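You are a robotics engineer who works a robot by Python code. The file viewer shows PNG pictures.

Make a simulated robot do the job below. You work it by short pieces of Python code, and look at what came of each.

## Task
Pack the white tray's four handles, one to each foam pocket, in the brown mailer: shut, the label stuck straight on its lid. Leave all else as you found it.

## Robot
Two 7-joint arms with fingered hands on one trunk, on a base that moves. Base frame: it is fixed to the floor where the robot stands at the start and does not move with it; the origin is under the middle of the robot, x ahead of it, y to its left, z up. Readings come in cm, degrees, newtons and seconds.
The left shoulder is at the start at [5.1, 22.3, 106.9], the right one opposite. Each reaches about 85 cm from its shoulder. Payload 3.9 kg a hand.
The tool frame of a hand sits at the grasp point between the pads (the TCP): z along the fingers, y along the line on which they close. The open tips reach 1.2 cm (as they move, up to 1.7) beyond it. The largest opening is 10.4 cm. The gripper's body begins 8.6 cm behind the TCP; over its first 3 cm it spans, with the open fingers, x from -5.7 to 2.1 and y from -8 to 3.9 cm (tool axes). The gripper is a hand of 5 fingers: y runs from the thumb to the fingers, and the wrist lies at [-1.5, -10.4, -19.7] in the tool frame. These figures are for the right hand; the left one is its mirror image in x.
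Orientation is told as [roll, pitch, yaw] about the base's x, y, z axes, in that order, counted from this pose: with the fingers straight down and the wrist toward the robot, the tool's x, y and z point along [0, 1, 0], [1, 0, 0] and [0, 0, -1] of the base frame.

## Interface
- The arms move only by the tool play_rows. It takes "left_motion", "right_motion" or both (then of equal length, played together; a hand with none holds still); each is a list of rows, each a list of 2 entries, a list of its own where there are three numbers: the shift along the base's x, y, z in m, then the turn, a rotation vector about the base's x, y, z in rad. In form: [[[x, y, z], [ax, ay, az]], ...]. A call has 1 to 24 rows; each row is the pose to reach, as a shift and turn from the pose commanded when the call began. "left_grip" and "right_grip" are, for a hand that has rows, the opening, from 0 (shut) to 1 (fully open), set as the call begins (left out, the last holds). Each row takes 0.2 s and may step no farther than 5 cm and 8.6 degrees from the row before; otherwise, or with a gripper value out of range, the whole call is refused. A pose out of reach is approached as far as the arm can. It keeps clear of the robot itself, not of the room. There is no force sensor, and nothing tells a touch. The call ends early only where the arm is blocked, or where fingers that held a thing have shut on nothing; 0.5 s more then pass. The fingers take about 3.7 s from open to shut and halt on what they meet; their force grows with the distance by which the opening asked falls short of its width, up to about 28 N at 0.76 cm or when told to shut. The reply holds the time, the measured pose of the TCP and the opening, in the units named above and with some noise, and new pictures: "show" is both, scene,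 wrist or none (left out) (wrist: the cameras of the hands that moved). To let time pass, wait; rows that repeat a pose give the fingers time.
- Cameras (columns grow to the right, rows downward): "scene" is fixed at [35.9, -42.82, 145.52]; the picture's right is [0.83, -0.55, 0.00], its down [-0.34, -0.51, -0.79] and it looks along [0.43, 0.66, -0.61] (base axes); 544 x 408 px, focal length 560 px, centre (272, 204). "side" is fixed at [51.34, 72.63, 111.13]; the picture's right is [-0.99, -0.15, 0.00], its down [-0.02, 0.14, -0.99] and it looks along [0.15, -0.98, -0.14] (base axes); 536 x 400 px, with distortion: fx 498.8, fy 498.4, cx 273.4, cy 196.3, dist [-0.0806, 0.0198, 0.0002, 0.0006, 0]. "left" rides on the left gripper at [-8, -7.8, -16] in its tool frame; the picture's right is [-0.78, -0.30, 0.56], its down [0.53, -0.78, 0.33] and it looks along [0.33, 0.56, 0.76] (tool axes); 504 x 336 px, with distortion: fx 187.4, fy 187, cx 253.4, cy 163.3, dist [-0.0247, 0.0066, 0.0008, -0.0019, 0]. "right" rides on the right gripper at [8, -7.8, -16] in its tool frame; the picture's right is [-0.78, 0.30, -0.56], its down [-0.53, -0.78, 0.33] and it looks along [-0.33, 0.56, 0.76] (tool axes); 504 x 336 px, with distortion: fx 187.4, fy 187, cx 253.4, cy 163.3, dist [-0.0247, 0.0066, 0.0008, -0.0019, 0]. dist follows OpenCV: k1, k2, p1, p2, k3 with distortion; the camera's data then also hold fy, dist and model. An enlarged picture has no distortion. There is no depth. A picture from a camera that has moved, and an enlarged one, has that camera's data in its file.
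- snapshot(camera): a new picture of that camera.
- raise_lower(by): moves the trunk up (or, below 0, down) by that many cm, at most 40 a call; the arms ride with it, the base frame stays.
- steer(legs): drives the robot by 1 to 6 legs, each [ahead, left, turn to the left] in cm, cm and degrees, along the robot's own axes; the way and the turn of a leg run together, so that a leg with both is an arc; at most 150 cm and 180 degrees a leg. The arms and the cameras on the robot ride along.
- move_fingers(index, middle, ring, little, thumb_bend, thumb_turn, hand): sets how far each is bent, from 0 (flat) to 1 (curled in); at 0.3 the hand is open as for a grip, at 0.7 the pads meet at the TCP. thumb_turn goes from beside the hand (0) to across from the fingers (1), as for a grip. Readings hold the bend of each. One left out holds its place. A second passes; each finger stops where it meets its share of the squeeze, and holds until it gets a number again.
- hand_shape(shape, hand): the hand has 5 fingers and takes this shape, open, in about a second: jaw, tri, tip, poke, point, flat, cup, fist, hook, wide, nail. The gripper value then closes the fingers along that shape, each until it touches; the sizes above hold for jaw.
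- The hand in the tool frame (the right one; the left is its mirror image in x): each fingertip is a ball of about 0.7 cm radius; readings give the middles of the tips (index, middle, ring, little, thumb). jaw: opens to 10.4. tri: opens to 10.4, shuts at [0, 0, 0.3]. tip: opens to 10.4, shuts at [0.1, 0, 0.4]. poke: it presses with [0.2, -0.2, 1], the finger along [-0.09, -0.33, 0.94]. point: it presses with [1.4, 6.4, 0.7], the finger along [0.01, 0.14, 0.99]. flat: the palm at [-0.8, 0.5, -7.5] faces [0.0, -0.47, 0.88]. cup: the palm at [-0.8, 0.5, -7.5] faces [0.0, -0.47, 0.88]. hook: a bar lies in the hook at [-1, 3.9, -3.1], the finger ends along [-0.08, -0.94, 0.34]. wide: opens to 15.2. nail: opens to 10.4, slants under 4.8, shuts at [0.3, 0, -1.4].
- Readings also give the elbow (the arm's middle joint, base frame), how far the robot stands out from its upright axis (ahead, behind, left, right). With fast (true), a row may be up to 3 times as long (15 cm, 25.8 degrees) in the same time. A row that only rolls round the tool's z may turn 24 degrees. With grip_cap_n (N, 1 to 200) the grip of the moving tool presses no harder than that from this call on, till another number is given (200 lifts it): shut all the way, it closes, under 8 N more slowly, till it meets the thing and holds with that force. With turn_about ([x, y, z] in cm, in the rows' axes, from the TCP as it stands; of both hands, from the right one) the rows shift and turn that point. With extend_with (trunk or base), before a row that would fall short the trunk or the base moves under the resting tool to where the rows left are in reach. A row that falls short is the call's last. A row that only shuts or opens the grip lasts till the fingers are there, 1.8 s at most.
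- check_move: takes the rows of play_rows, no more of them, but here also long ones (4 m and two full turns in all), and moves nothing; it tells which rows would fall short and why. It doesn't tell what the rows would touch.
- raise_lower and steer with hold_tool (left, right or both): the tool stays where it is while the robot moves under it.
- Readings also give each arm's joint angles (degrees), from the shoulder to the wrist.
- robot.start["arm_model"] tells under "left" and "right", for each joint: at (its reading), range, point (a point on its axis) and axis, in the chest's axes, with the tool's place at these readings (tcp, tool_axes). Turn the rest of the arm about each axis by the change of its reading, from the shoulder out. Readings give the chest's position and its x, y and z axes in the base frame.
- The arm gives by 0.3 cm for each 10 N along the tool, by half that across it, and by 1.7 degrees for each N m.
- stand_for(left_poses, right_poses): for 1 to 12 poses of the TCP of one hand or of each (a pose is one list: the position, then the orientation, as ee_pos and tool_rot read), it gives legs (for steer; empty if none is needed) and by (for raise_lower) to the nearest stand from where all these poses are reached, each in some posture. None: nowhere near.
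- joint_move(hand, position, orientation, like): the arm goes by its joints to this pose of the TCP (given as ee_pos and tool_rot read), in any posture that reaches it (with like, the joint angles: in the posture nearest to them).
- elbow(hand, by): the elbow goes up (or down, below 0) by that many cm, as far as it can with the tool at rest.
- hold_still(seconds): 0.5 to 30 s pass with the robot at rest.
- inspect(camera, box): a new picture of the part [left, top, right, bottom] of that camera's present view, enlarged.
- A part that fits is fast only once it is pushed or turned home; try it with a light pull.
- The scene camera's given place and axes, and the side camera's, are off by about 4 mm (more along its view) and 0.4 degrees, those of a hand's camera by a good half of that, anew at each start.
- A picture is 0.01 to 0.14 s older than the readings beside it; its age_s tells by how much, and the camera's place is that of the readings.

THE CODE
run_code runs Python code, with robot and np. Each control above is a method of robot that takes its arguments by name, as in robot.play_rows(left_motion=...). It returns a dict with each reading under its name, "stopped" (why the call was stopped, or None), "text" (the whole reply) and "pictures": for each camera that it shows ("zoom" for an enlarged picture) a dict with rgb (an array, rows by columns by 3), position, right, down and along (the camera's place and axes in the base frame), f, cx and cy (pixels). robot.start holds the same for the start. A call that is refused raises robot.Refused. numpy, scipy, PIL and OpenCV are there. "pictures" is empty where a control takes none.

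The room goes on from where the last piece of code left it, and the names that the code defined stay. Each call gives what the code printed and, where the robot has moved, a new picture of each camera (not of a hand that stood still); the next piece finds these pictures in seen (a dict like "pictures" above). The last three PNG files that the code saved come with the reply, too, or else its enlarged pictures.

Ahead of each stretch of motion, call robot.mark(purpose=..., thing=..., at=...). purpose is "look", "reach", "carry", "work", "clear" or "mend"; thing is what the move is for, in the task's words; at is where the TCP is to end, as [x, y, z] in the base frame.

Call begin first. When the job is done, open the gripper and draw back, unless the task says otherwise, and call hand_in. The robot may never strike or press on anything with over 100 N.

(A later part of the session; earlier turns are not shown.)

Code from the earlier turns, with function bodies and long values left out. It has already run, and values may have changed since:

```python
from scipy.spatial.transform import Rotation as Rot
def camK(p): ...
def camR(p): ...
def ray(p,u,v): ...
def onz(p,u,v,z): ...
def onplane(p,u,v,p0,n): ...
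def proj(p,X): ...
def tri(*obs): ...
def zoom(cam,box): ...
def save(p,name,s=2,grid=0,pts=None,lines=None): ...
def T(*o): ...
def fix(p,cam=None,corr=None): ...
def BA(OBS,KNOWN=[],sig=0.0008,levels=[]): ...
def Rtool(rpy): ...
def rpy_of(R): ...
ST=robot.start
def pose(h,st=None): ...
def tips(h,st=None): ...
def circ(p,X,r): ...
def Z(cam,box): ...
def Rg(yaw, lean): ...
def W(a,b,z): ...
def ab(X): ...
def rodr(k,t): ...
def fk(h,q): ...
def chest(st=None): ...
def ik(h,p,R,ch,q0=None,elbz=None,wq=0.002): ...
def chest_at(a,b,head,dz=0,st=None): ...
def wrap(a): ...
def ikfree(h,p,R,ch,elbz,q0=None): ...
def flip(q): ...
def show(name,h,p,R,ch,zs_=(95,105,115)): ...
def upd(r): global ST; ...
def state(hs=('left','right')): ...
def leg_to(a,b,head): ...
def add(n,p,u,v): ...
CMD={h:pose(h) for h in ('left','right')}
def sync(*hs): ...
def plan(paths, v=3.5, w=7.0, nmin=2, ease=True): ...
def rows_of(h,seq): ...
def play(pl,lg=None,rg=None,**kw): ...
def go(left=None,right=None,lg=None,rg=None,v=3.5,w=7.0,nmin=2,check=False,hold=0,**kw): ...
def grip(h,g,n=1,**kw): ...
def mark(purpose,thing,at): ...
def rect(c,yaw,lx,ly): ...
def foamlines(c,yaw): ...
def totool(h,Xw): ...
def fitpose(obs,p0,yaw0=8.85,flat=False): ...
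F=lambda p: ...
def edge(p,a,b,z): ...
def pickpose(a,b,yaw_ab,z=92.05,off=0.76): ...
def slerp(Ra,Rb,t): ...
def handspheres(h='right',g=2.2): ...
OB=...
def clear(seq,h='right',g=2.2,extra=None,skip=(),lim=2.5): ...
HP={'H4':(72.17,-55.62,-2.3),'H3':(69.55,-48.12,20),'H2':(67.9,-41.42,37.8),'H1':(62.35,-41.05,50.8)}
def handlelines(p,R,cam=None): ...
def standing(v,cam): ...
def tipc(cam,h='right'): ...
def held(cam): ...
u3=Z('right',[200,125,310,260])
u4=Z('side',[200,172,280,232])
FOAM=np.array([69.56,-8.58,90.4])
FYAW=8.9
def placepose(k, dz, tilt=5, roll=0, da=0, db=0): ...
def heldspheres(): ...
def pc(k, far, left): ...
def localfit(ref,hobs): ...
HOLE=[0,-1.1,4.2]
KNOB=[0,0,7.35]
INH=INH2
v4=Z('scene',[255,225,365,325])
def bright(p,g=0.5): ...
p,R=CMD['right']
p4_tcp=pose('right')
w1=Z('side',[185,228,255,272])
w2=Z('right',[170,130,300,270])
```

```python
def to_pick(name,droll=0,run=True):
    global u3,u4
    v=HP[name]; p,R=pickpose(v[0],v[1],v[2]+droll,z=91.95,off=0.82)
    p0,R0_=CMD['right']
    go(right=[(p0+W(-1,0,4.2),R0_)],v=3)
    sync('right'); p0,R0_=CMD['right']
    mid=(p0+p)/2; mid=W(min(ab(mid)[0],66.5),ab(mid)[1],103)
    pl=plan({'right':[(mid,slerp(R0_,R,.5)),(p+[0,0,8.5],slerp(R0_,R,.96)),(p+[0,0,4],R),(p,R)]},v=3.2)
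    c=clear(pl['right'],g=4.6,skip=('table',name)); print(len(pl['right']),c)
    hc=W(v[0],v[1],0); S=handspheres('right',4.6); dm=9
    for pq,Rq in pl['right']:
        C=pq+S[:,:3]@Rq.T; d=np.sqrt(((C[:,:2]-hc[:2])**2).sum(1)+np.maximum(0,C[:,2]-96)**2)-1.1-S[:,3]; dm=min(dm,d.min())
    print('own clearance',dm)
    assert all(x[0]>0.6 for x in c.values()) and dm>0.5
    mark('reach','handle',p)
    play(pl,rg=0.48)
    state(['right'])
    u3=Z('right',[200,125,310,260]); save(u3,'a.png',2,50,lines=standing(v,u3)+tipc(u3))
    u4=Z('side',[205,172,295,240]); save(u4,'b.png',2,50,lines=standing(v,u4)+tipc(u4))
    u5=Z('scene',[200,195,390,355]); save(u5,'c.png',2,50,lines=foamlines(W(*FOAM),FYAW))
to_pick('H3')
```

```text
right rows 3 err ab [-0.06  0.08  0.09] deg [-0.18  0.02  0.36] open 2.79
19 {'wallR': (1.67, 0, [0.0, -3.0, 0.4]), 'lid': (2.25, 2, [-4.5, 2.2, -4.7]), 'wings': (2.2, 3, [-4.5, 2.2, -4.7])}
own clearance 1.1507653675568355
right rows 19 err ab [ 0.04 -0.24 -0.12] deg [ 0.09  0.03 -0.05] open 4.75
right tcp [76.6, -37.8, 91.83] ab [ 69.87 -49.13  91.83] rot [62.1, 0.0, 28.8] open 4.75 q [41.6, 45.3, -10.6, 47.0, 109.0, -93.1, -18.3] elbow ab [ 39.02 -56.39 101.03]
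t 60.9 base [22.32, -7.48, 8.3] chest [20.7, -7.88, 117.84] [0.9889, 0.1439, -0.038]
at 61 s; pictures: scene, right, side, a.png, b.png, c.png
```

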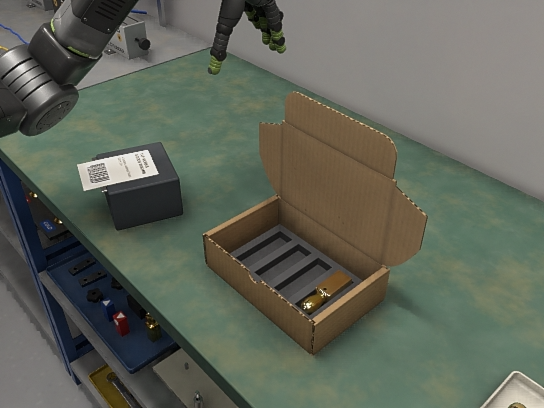

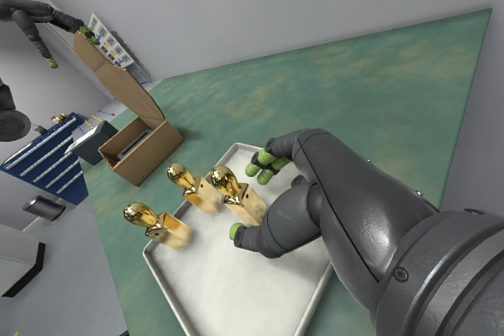

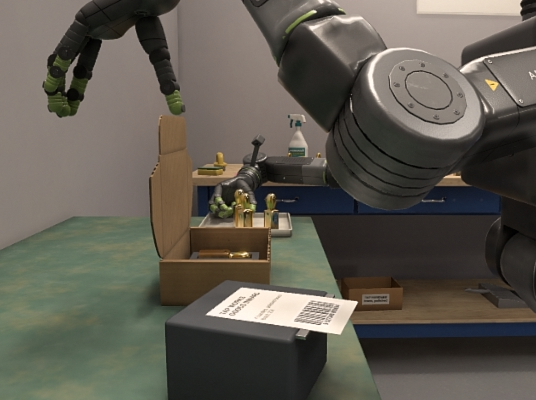

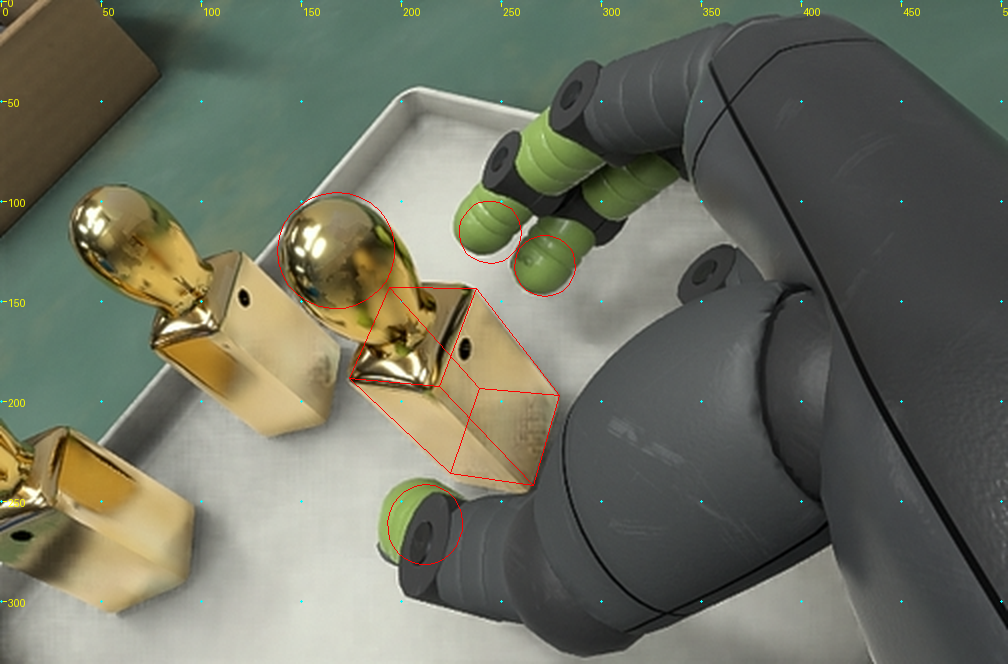

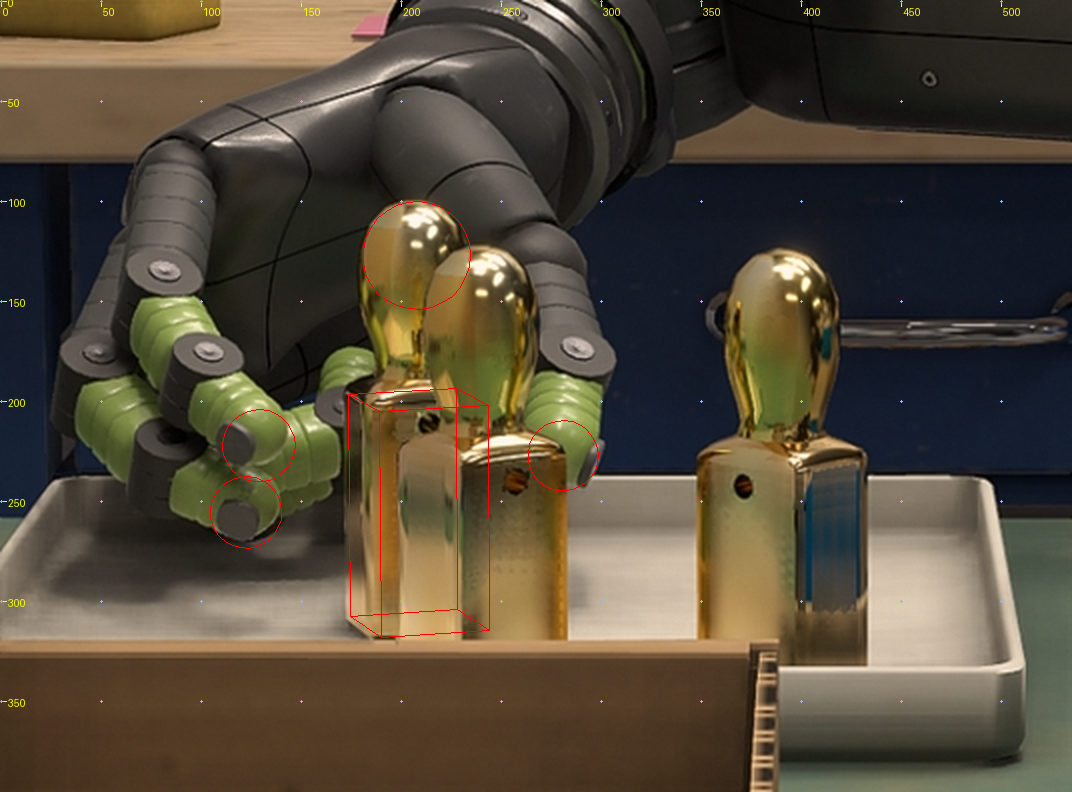

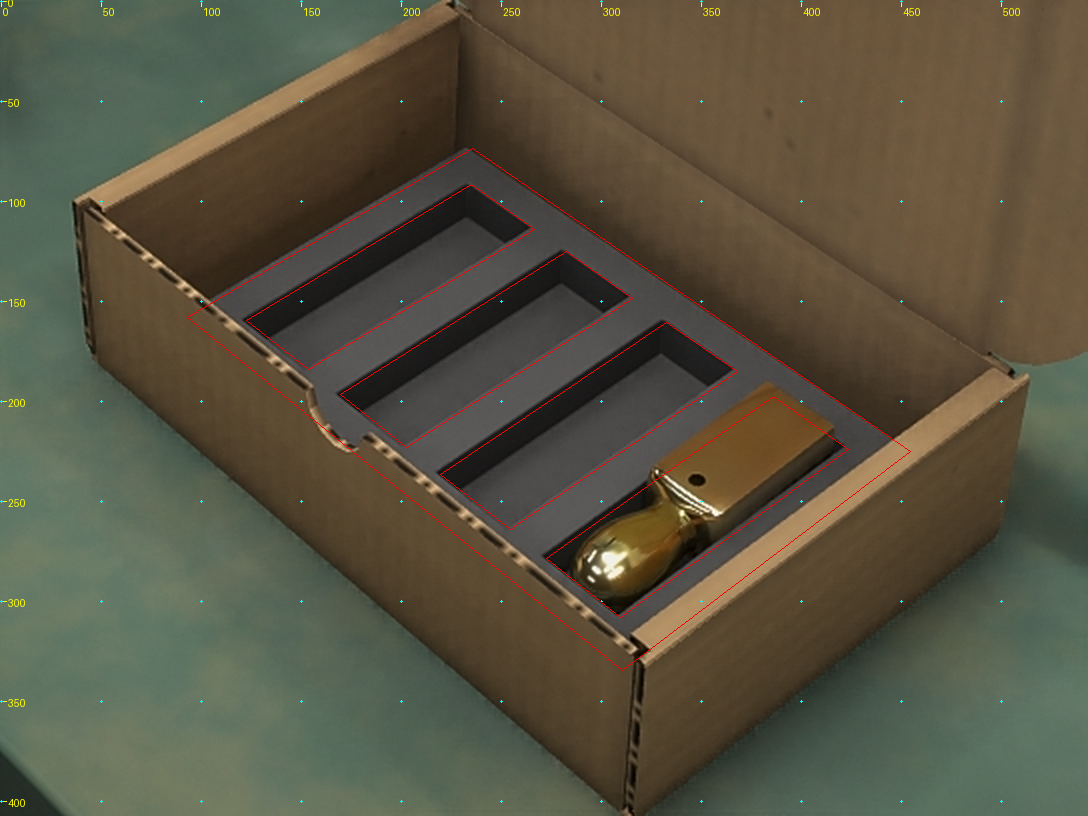

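```python
def close_on(name,droll=0,off=0.84,z=91.88):
    global INH
    v=HP[name]; p,R=pickpose(v[0],v[1],v[2]+droll,z=z,off=off)
    sync('right')
    play({'right':[(p,R)]*7},rg=0.0,grip_cap_n=18)
    print(ST['right_fingertips'],ST['right_opening'])
    assert 1.5<ST['right_opening']<2.3
    pg,Rq=pose('right')
    hb=W(v[0],v[1],88.7); hR=Rot.from_euler('z',v[2]+8.85+3.5,degrees=True).as_matrix()
    b=(hb-pg)@Rq+[-.28,0,-.12]; b[1]=-0.12
    INH=(b,Rq.T@hR); print(INH[0])
def look2(k):
    global v1,v2,v3,v4
    fl=foamlines(W(*FOAM),FYAW)
    c=W(72,FOAM[1]+k,91)
    v2=Z('side',[180,215,260,275]); save(bright(v2,.6),'a.png',2,50,lines=held(v2)+fl)
    lc=fix(robot.snapshot(camera='left')['pictures']['left'],'left'); u,v=proj(lc,c)[0]
    v3=Z('left',[u-35,v-35,min(504,u+35),v+45]); save(bright(v3,.55),'b.png',2,50,lines=held(v3)+fl)
    v1=Z('right',[170,130,300,270]); save(bright(v1,.7),'c.png',2,50,lines=held(v1)+fl)
def carry_to(name,k,roll=0):
    p0,R0_=CMD['right']
    pp,Rp=placepose(k,0.45,tilt=7,roll=roll,da=0.14)
    print(ab(pp),rpy_of(Rp))
    a0=ab(p0); a1=ab(pp)
    path=[(p0+[0,0,4.5],R0_),(W(min(a0[0],68.5),a0[1]+4,102.5),slerp(R0_,Rp,.22)),(W(66.8,a1[1]-8,101),slerp(R0_,Rp,.85)),(pp+W(-.6,0,4.5),Rp),(pp,Rp)]
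    pl=plan({'right':path},v=3.0)
    c=clear(pl['right'],g=2,extra=heldspheres(),skip=(name,'table')); print(len(pl['right']),c)
    assert all(v[0]>(0.6 if n[0]=='H' else -0.05) for n,v in c.items())
    mark('carry','handle',placepose(k,-.6)[0])
    play(pl); del OB[name]
    state(['right']); print(ST['right_fingertips'])
    look2(k)
close_on('H3'); carry_to('H3',-2)
```

```text
right rows 7 err ab [-0.09  0.12 -0.06] deg [-0.09 -0.03  0.05] open 1.66
[[0.81, 1.49, 0.38], [-0.85, 1.44, 0.43], [-2.49, -0.6, -6.55], [-3.65, -0.53, -7.0], [0.05, -1.99, 0.28]] 1.66
[-2.7  -0.12  1.96]
[ 70.55 -10.49  92.82] [-21.09  -3.42  98.48]
21 {'H2': (1.43, 6, [-2.0, -0.1, 1.6]), 'lid': (1.36, 20, [-2.0, -0.1, 1.6]), 'wings': (1.73, 20, [-4.5, 2.2, -4.7])}
right rows 21 err ab [-0.02  0.26  0.14] deg [ 0.07 -0.31 -0.3 ] open 1.66
right tcp [71.27, 0.75, 92.96] ab [ 70.54 -10.22  92.96] rot [-21.4, -3.5, 98.2] open 1.66 q [52.1, 20.6, -47.4, 100.1, 60.5, -72.3, -39.8] elbow ab [ 47.49 -43.42  98.87]
t 68.7 base [22.32, -7.48, 8.3] chest [20.86, -7.72, 117.89] [0.9888, 0.1438, -0.0388]
[[0.81, 1.49, 0.38], [-0.98, 1.49, 0.42], [-2.42, -0.43, -6.67], [-3.65, -0.53, -7.0], [-0.02, -1.92, 0.3]]
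at 69 s; pictures: scene, right, side, a.png, b.png, c.png
```

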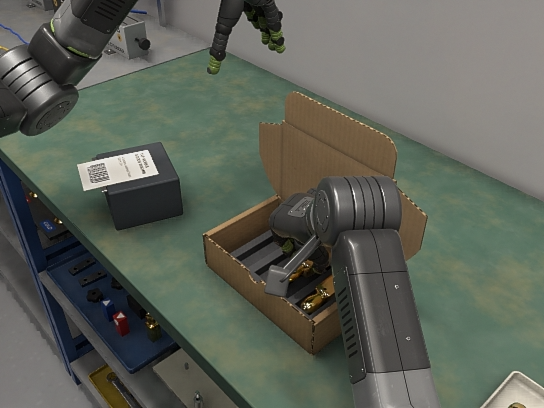

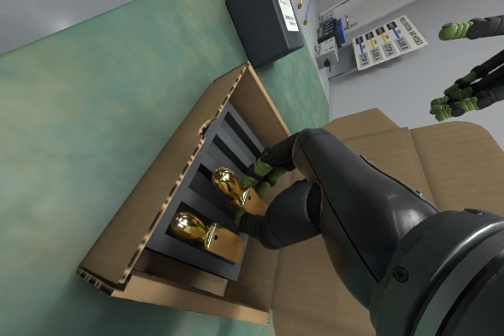

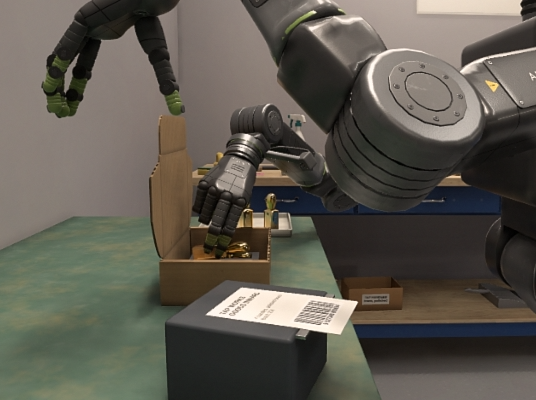

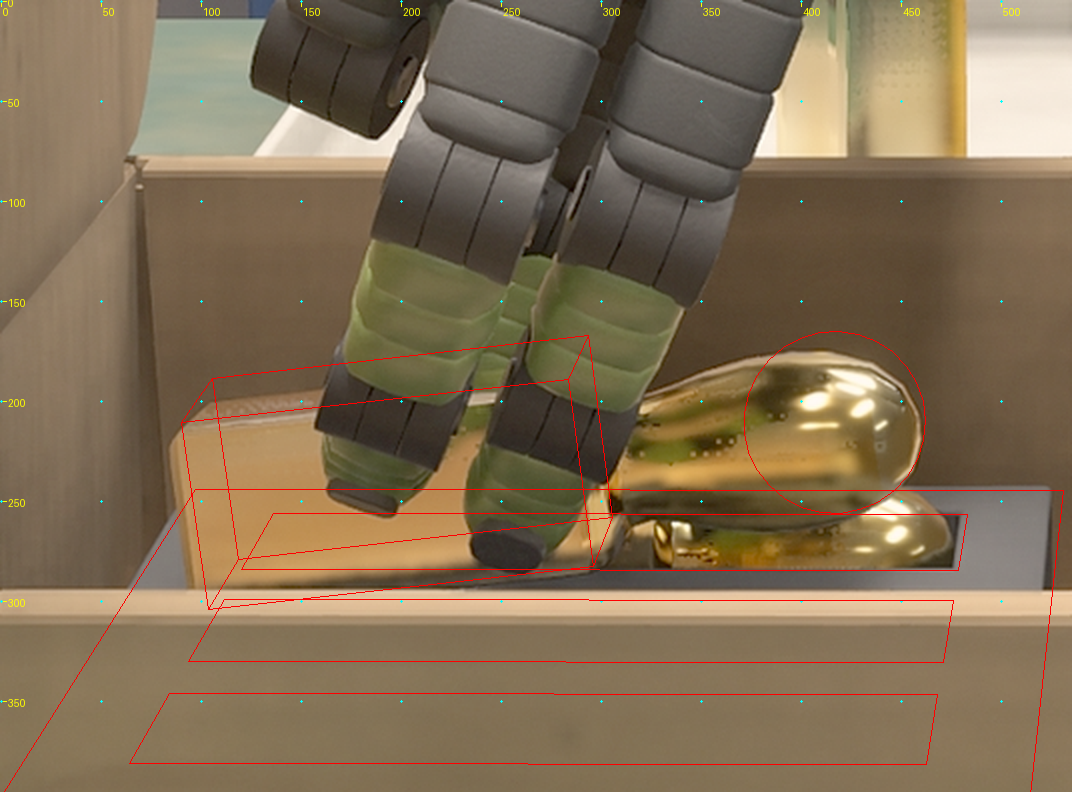

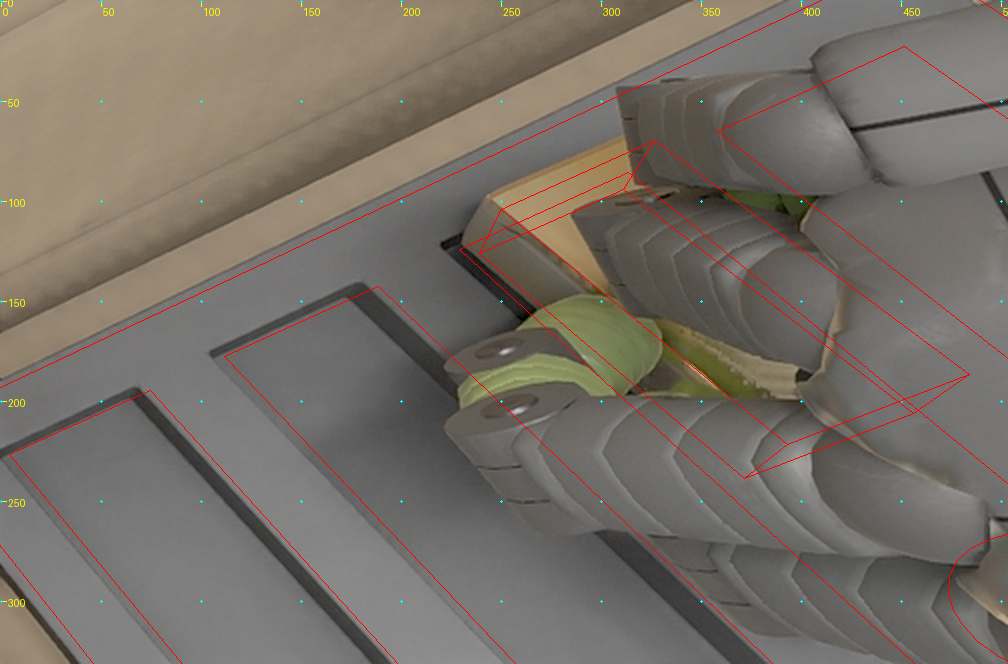

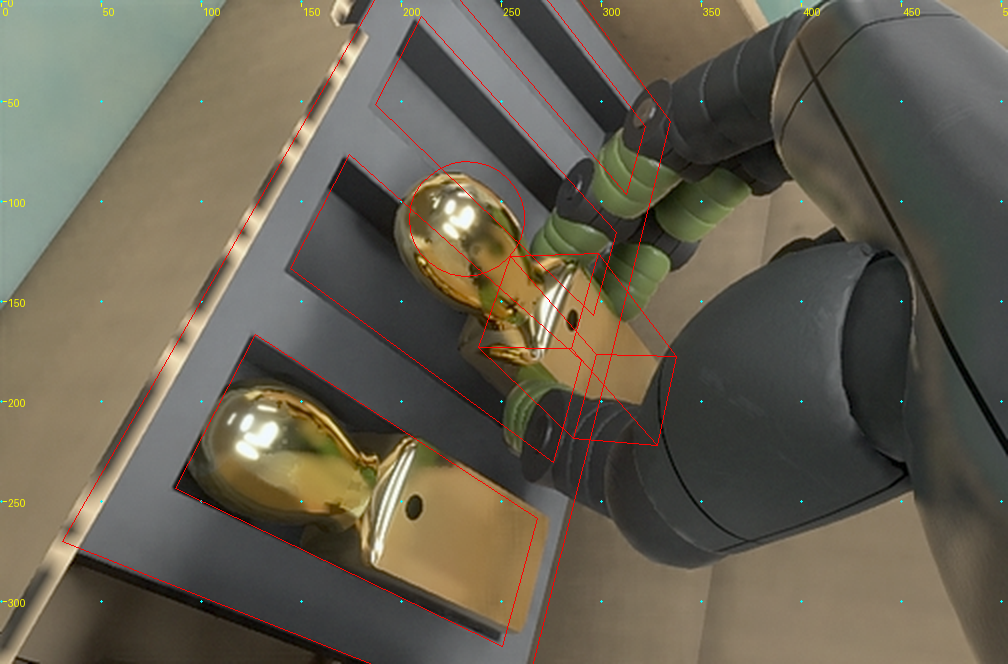

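```python
ref=[(pc(4,0,1),v1,252,334),(pc(4,0,0),v1,173,488),(pc(3,0,1),v1,345,155),(pc(3,0,0),v1,285,271),(pc(2,0,1),v1,417,18),(pc(2,0,0),v1,369,106),
(pc(4,0,0),v2,958,514),(pc(4,0,1),v2,952,570),
(pc(3,1,1),v3,440,244),(pc(2,1,0),v3,362,282),(pc(2,1,1),v3,209,353),(pc(1,1,0),v3,137,387)]
hobs=[(HOLE,v1,573,320),([-1.07,1.07,4.46],v1,459,348),([1.07,-1.07,0],v2,170,432),([1.07,-1.07,0],v3,488,197),([1.07,1.07,0],v3,462,245),([1.07,1.07,4.46],v2,592,574),([-1.07,-1.07,0],v2,205,402),(KNOB,v2,830,437),(KNOB,v1,452,227)]
INH=localfit(ref,hobs); print(INH)
```

```text
shift ab [ 0.04 -0.14 -0.27] rot ab [ 4.14  0.37 -0.48] base [ 73.81 -10.47  91.84] tip [ 65.45 -10.44  92.88] res [0.05 0.08 0.06 0.05 0.02 0.1  0.03 0.01 0.04]
(array([-2.64, -0.28,  2.22]), array([[-0.01,  0.48,  0.88],
       [ 1.  ,  0.01,  0.  ],
       [-0.01,  0.88, -0.48]]))
at 69 s; pictures: none, as the robot has not moved
```

```python
sync('right')
pp,Rp=placepose(-2,-0.75,tilt=7,roll=2,da=0.15,db=-0.06)
print(ab(pp)-ab(CMD['right'][0]))
go(right=[(np.r_[pp[:2],CMD['right'][0][2]-.25],Rp),(pp,Rp)],v=.6)
print(ST['right_fingertips']); look2(-2)
```

```text
[-0.02 -0.15 -1.1 ]
right rows 4 err ab [ 0.01 -0.03  0.02] deg [0.22 0.09 0.25] open 1.66
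[[0.81, 1.49, 0.38], [-0.98, 1.49, 0.42], [-2.42, -0.43, -6.67], [-3.65, -0.53, -7.0], [-0.02, -1.92, 0.3]]
at 70 s; pictures: scene, right, side, a.png, b.png, c.png
```

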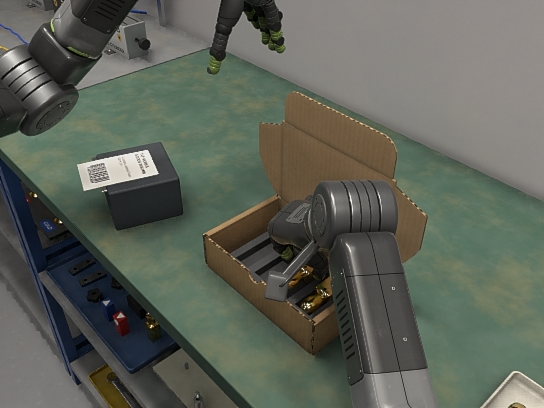

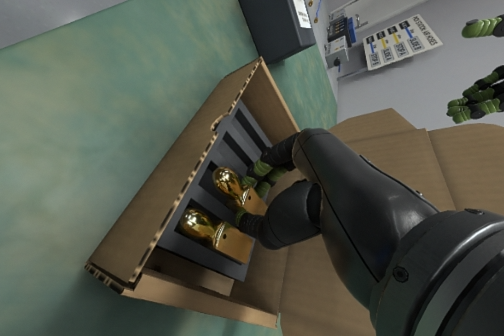

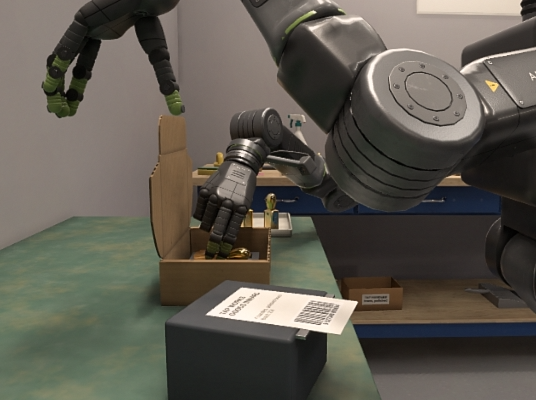

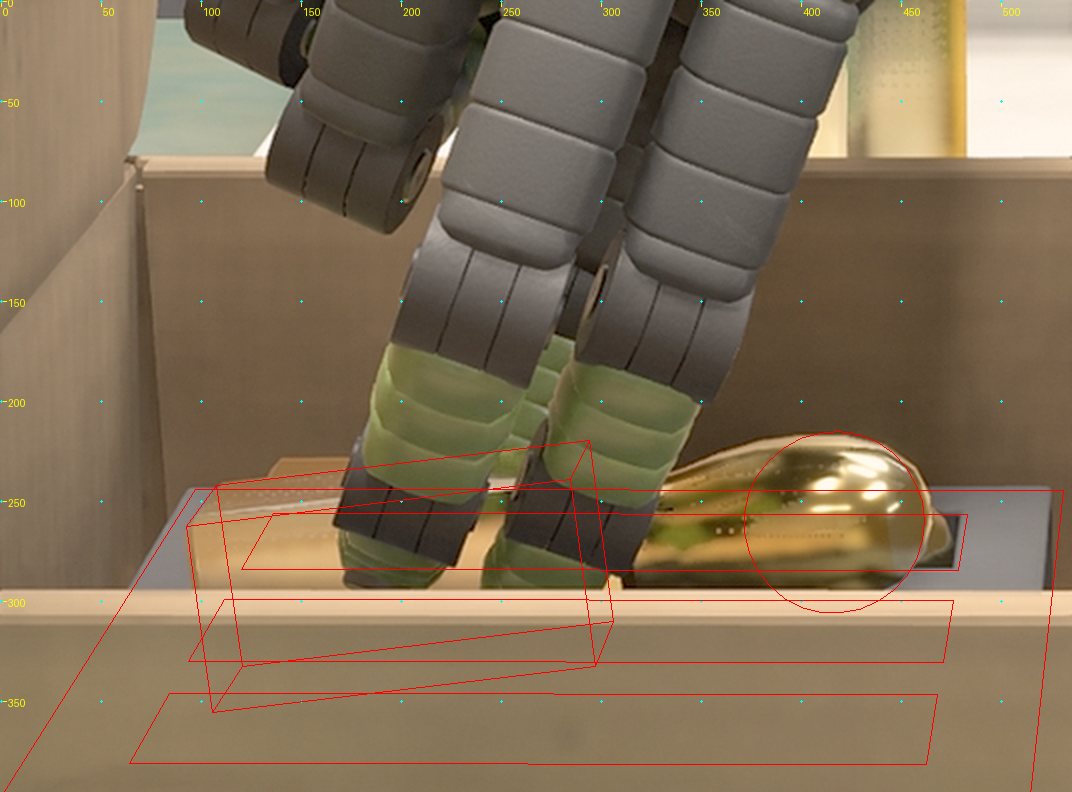

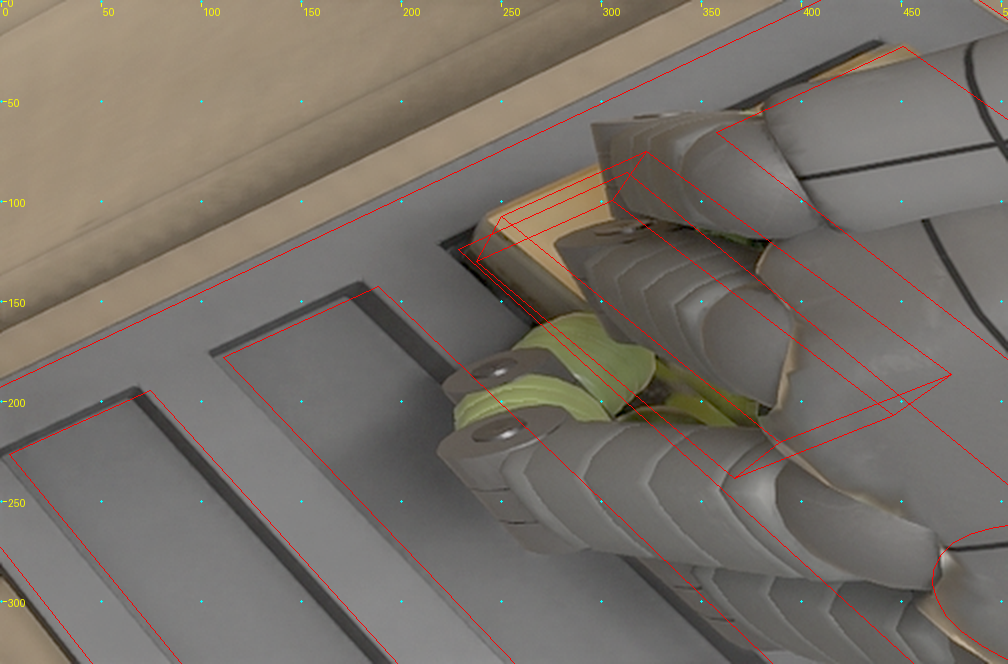

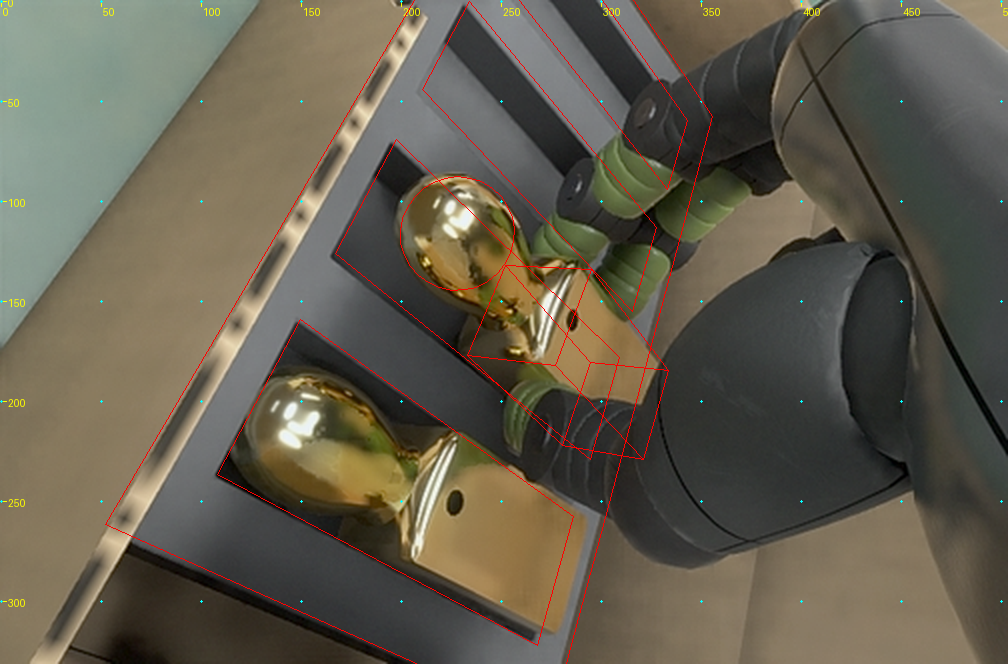

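```python
def release(d=(0,0,0),g=0.26):
    p,R=CMD['right']; print(ab(pose('right')[0]))
    mark('clear','handle',p+W(-1,0,4.2))
    play({'right':[(p+W(*d),R)]*4},rg=g)
    w1=Z('side',[180,215,260,275]); save(bright(w1,.6),'a.png',1,0)
    w2=Z('right',[150,130,300,300]); save(bright(w2,.7),'b.png',2,50)
release((.1,0,-.05))
```

```text
[ 70.53 -10.4   91.88]
right rows 4 err ab [-0.09  0.06  0.16] deg [0.22 0.09 0.25] open 2.74
at 71 s; pictures: scene, right, side, a.png, b.png
```

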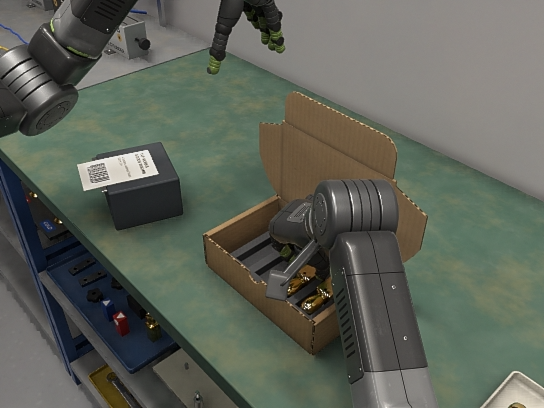

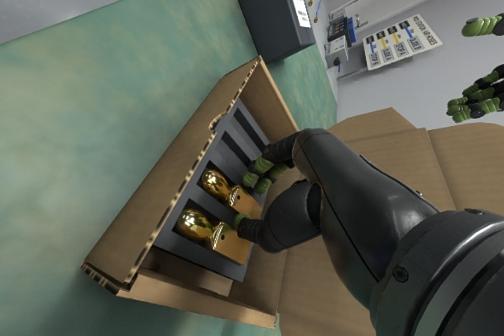

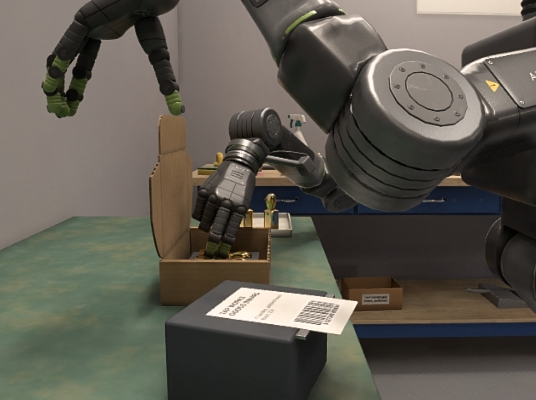

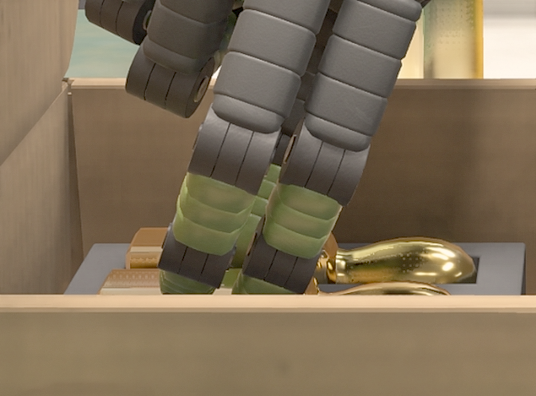

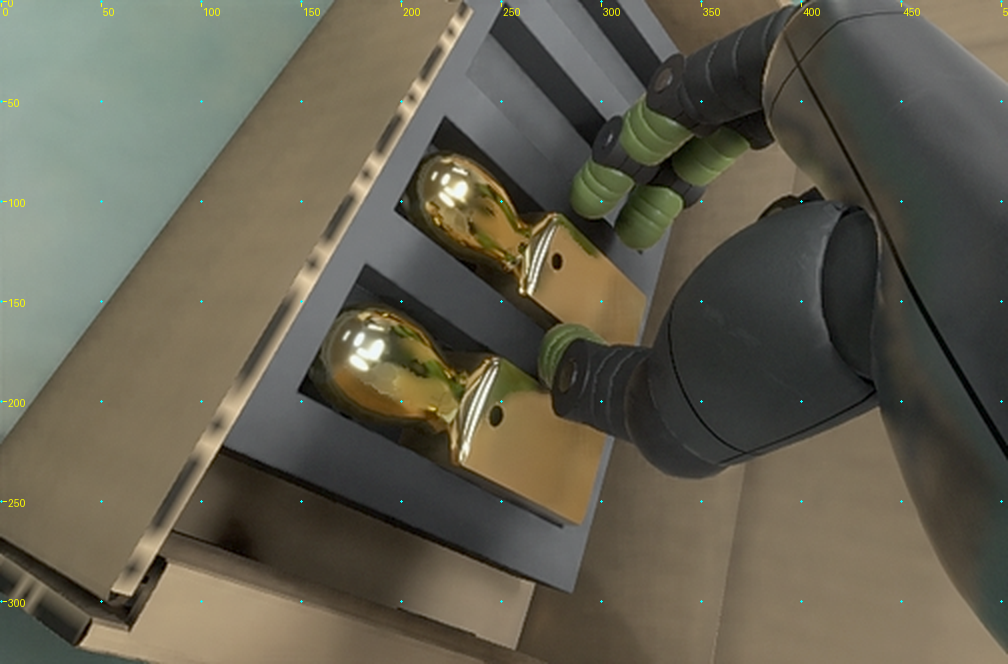

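```python
to_pick('H2')
```

```text
right rows 3 err ab [-0.02 -0.13 -0.05] deg [0.22 0.09 0.25] open 2.77
18 {'lid': (2.31, 3, [-4.5, 2.2, -4.7]), 'wings': (2.25, 5, [-4.5, 2.2, -4.7]), 'H1': (1.5, 15, [0.0, -3.0, 0.4])}
own clearance 1.1507653675568488
right rows 18 err ab [ 0.14 -0.07 -0.01] deg [0.02 0.14 0.25] open 4.85
right tcp [74.21, -31.09, 91.94] ab [ 68.54 -42.14  91.94] rot [62.1, 0.1, 46.9] open 4.85 q [47.4, 39.2, -18.4, 47.2, 107.9, -102.2, -21.3] elbow ab [ 42.36 -53.55 100.98]
t 76.4 base [22.32, -7.48, 8.3] chest [20.8, -7.89, 117.86] [0.9888, 0.1439, -0.0385]
at 76 s; pictures: scene, right, side, a.png, b.png, c.png
```

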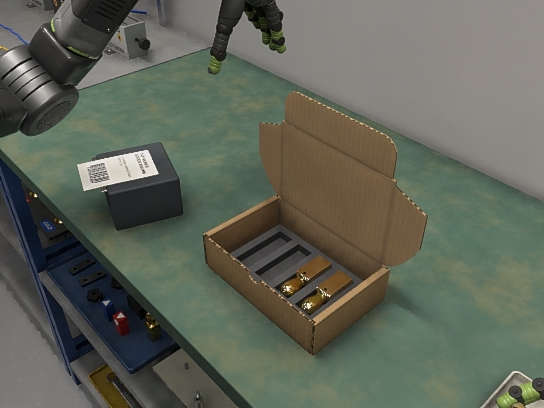

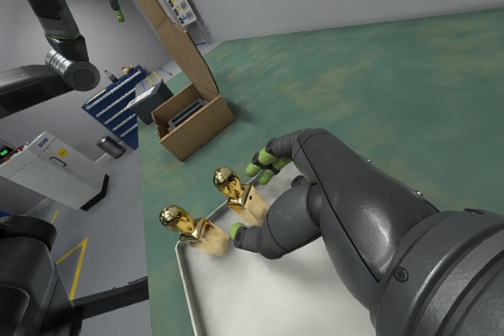

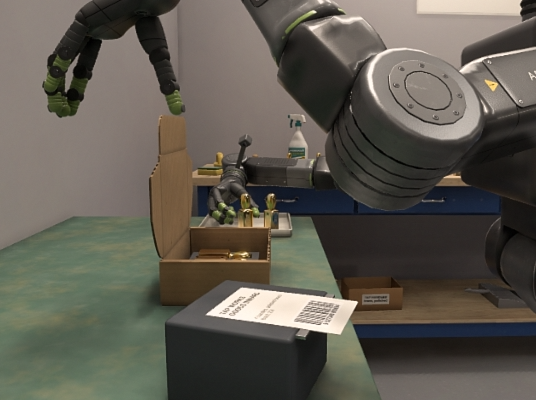

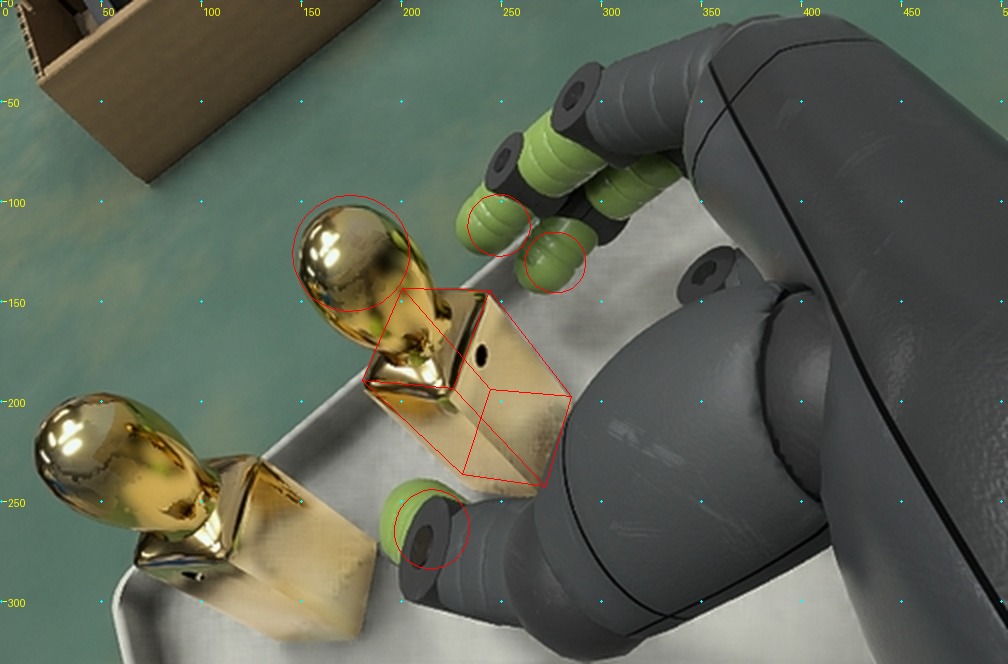

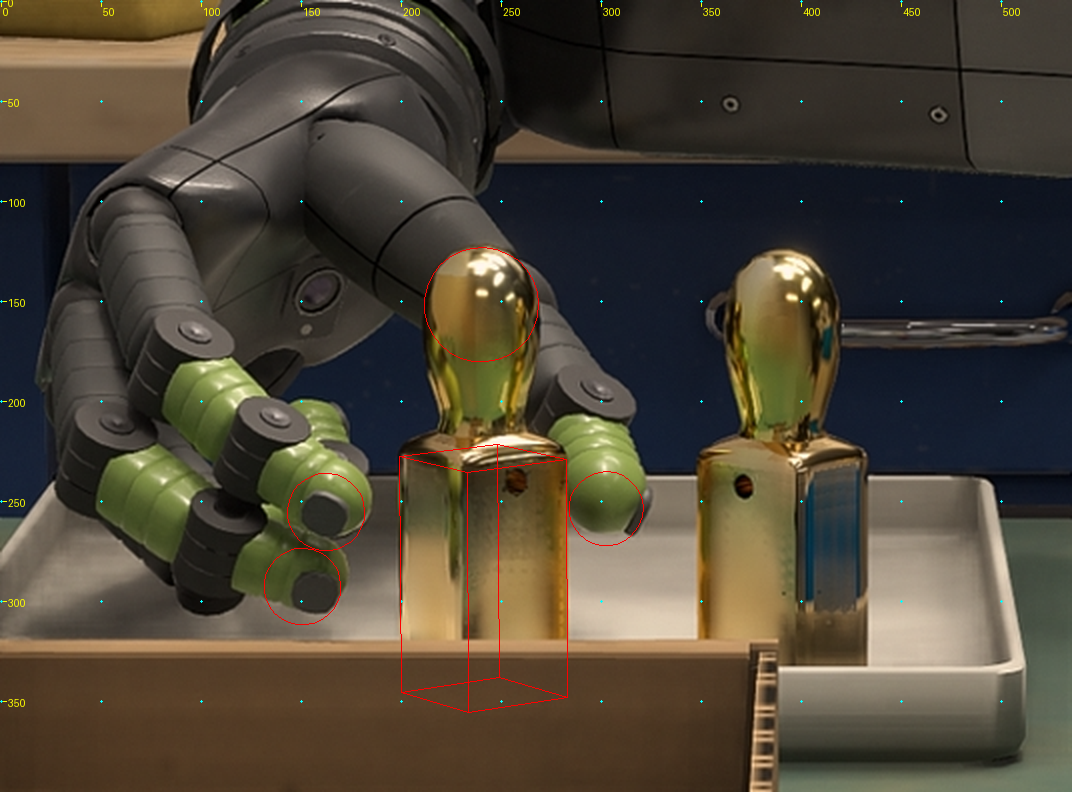

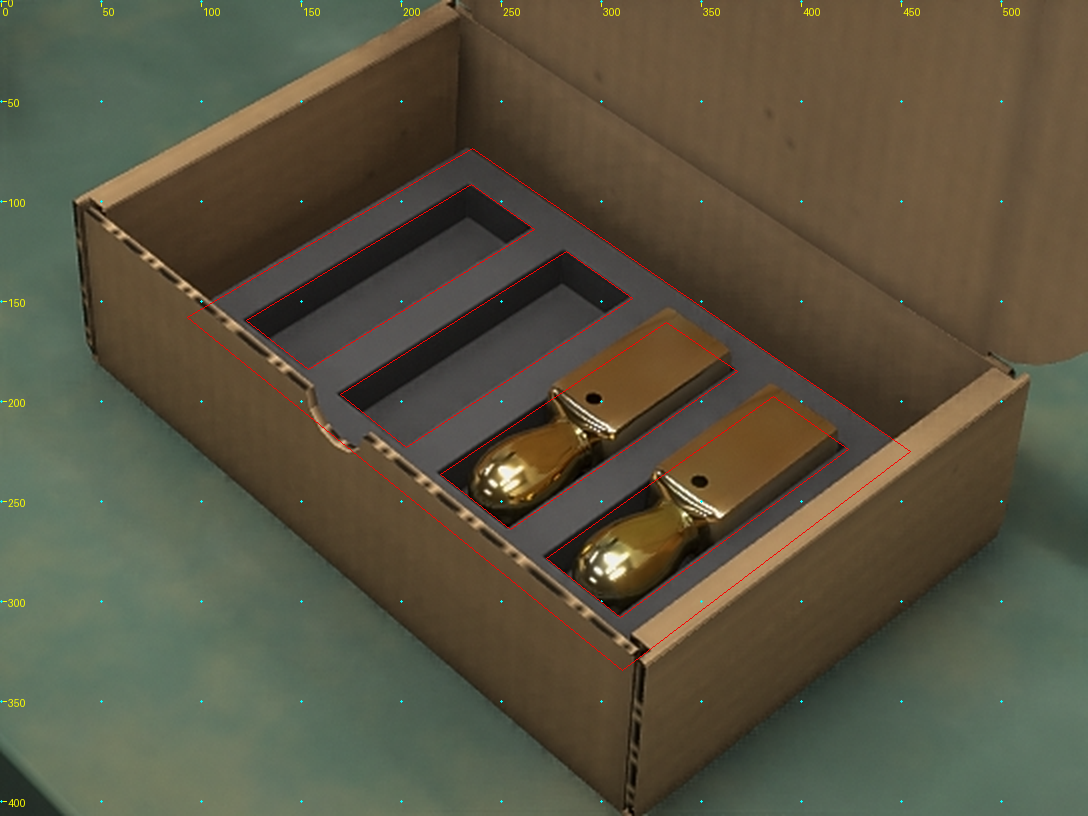

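```python
def close_on(name,droll=0,off=0.88,z=91.88,dy=-1.5):
    global INH
    v=HP[name]; p,R=pickpose(v[0],v[1],v[2]+droll,z=z,off=off)
    sync('right')
    play({'right':[(p,R)]*7},rg=0.0,grip_cap_n=18)
    print(ST['right_fingertips'],ST['right_opening'])
    assert 1.5<ST['right_opening']<2.3
    pg,Rq=pose('right'); ft=np.array(ST['right_fingertips'])
    hb=W(v[0],v[1],88.7); hR=Rot.from_euler('z',v[2]+8.85+dy,degrees=True).as_matrix()
    b=(hb-pg)@Rq+[-.28,0,0]; b[1]=((ft[0,1]+ft[1,1])/2+ft[4,1])/2-0.03
    INH=(b,Rq.T@hR); print(INH[0])
    CMD['right']=(pg+W(0,.15,.12),Rq)   # the trunk gives by about this between tray and mailer
HP['H2']=(67.88,-41.48,36.5)
close_on('H2',dy=-1); carry_to('H2',2)
```

```text
right rows 7 err ab [-0.11  0.02 -0.02] deg [-0.22 -0.04  0.05] open 1.85
[[0.94, 1.47, 0.44], [-0.81, 1.59, 0.45], [-2.48, -0.64, -6.55], [-3.75, -0.57, -7.15], [0.0, -1.93, 0.26]] 1.85
[-2.69 -0.23  2.2 ]
[70.48 -6.33 93.02] [-21.2    1.05  98.93]
20 {'H1': (2.11, 1, [0.0, -1.8, 0.4]), 'lid': (1.37, 19, [-2.0, -0.2, 1.8]), 'wings': (1.75, 18, [-2.0, -0.2, 1.8])}
right rows 20 err ab [-0.07  0.07  0.13] deg [-0.05  0.    0.27] open 1.82
right tcp [70.53, 4.65, 93.15] ab [70.41 -6.26 93.15] rot [-21.2, 1.1, 99.2] open 1.82 q [56.9, 14.3, -52.9, 96.1, 56.8, -74.9, -36.1] elbow ab [ 49.77 -40.37 100.28]
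t 83.9 base [22.32, -7.48, 8.3] chest [20.73, -7.69, 117.76] [0.9888, 0.1438, -0.0388]
[[0.94, 1.47, 0.44], [-0.78, 1.51, 0.44], [-2.42, -0.43, -6.59], [-3.76, -0.5, -7.04], [0.06, -1.85, 0.34]]
at 84 s; pictures: scene, right, side, a.png, b.png, c.png
```

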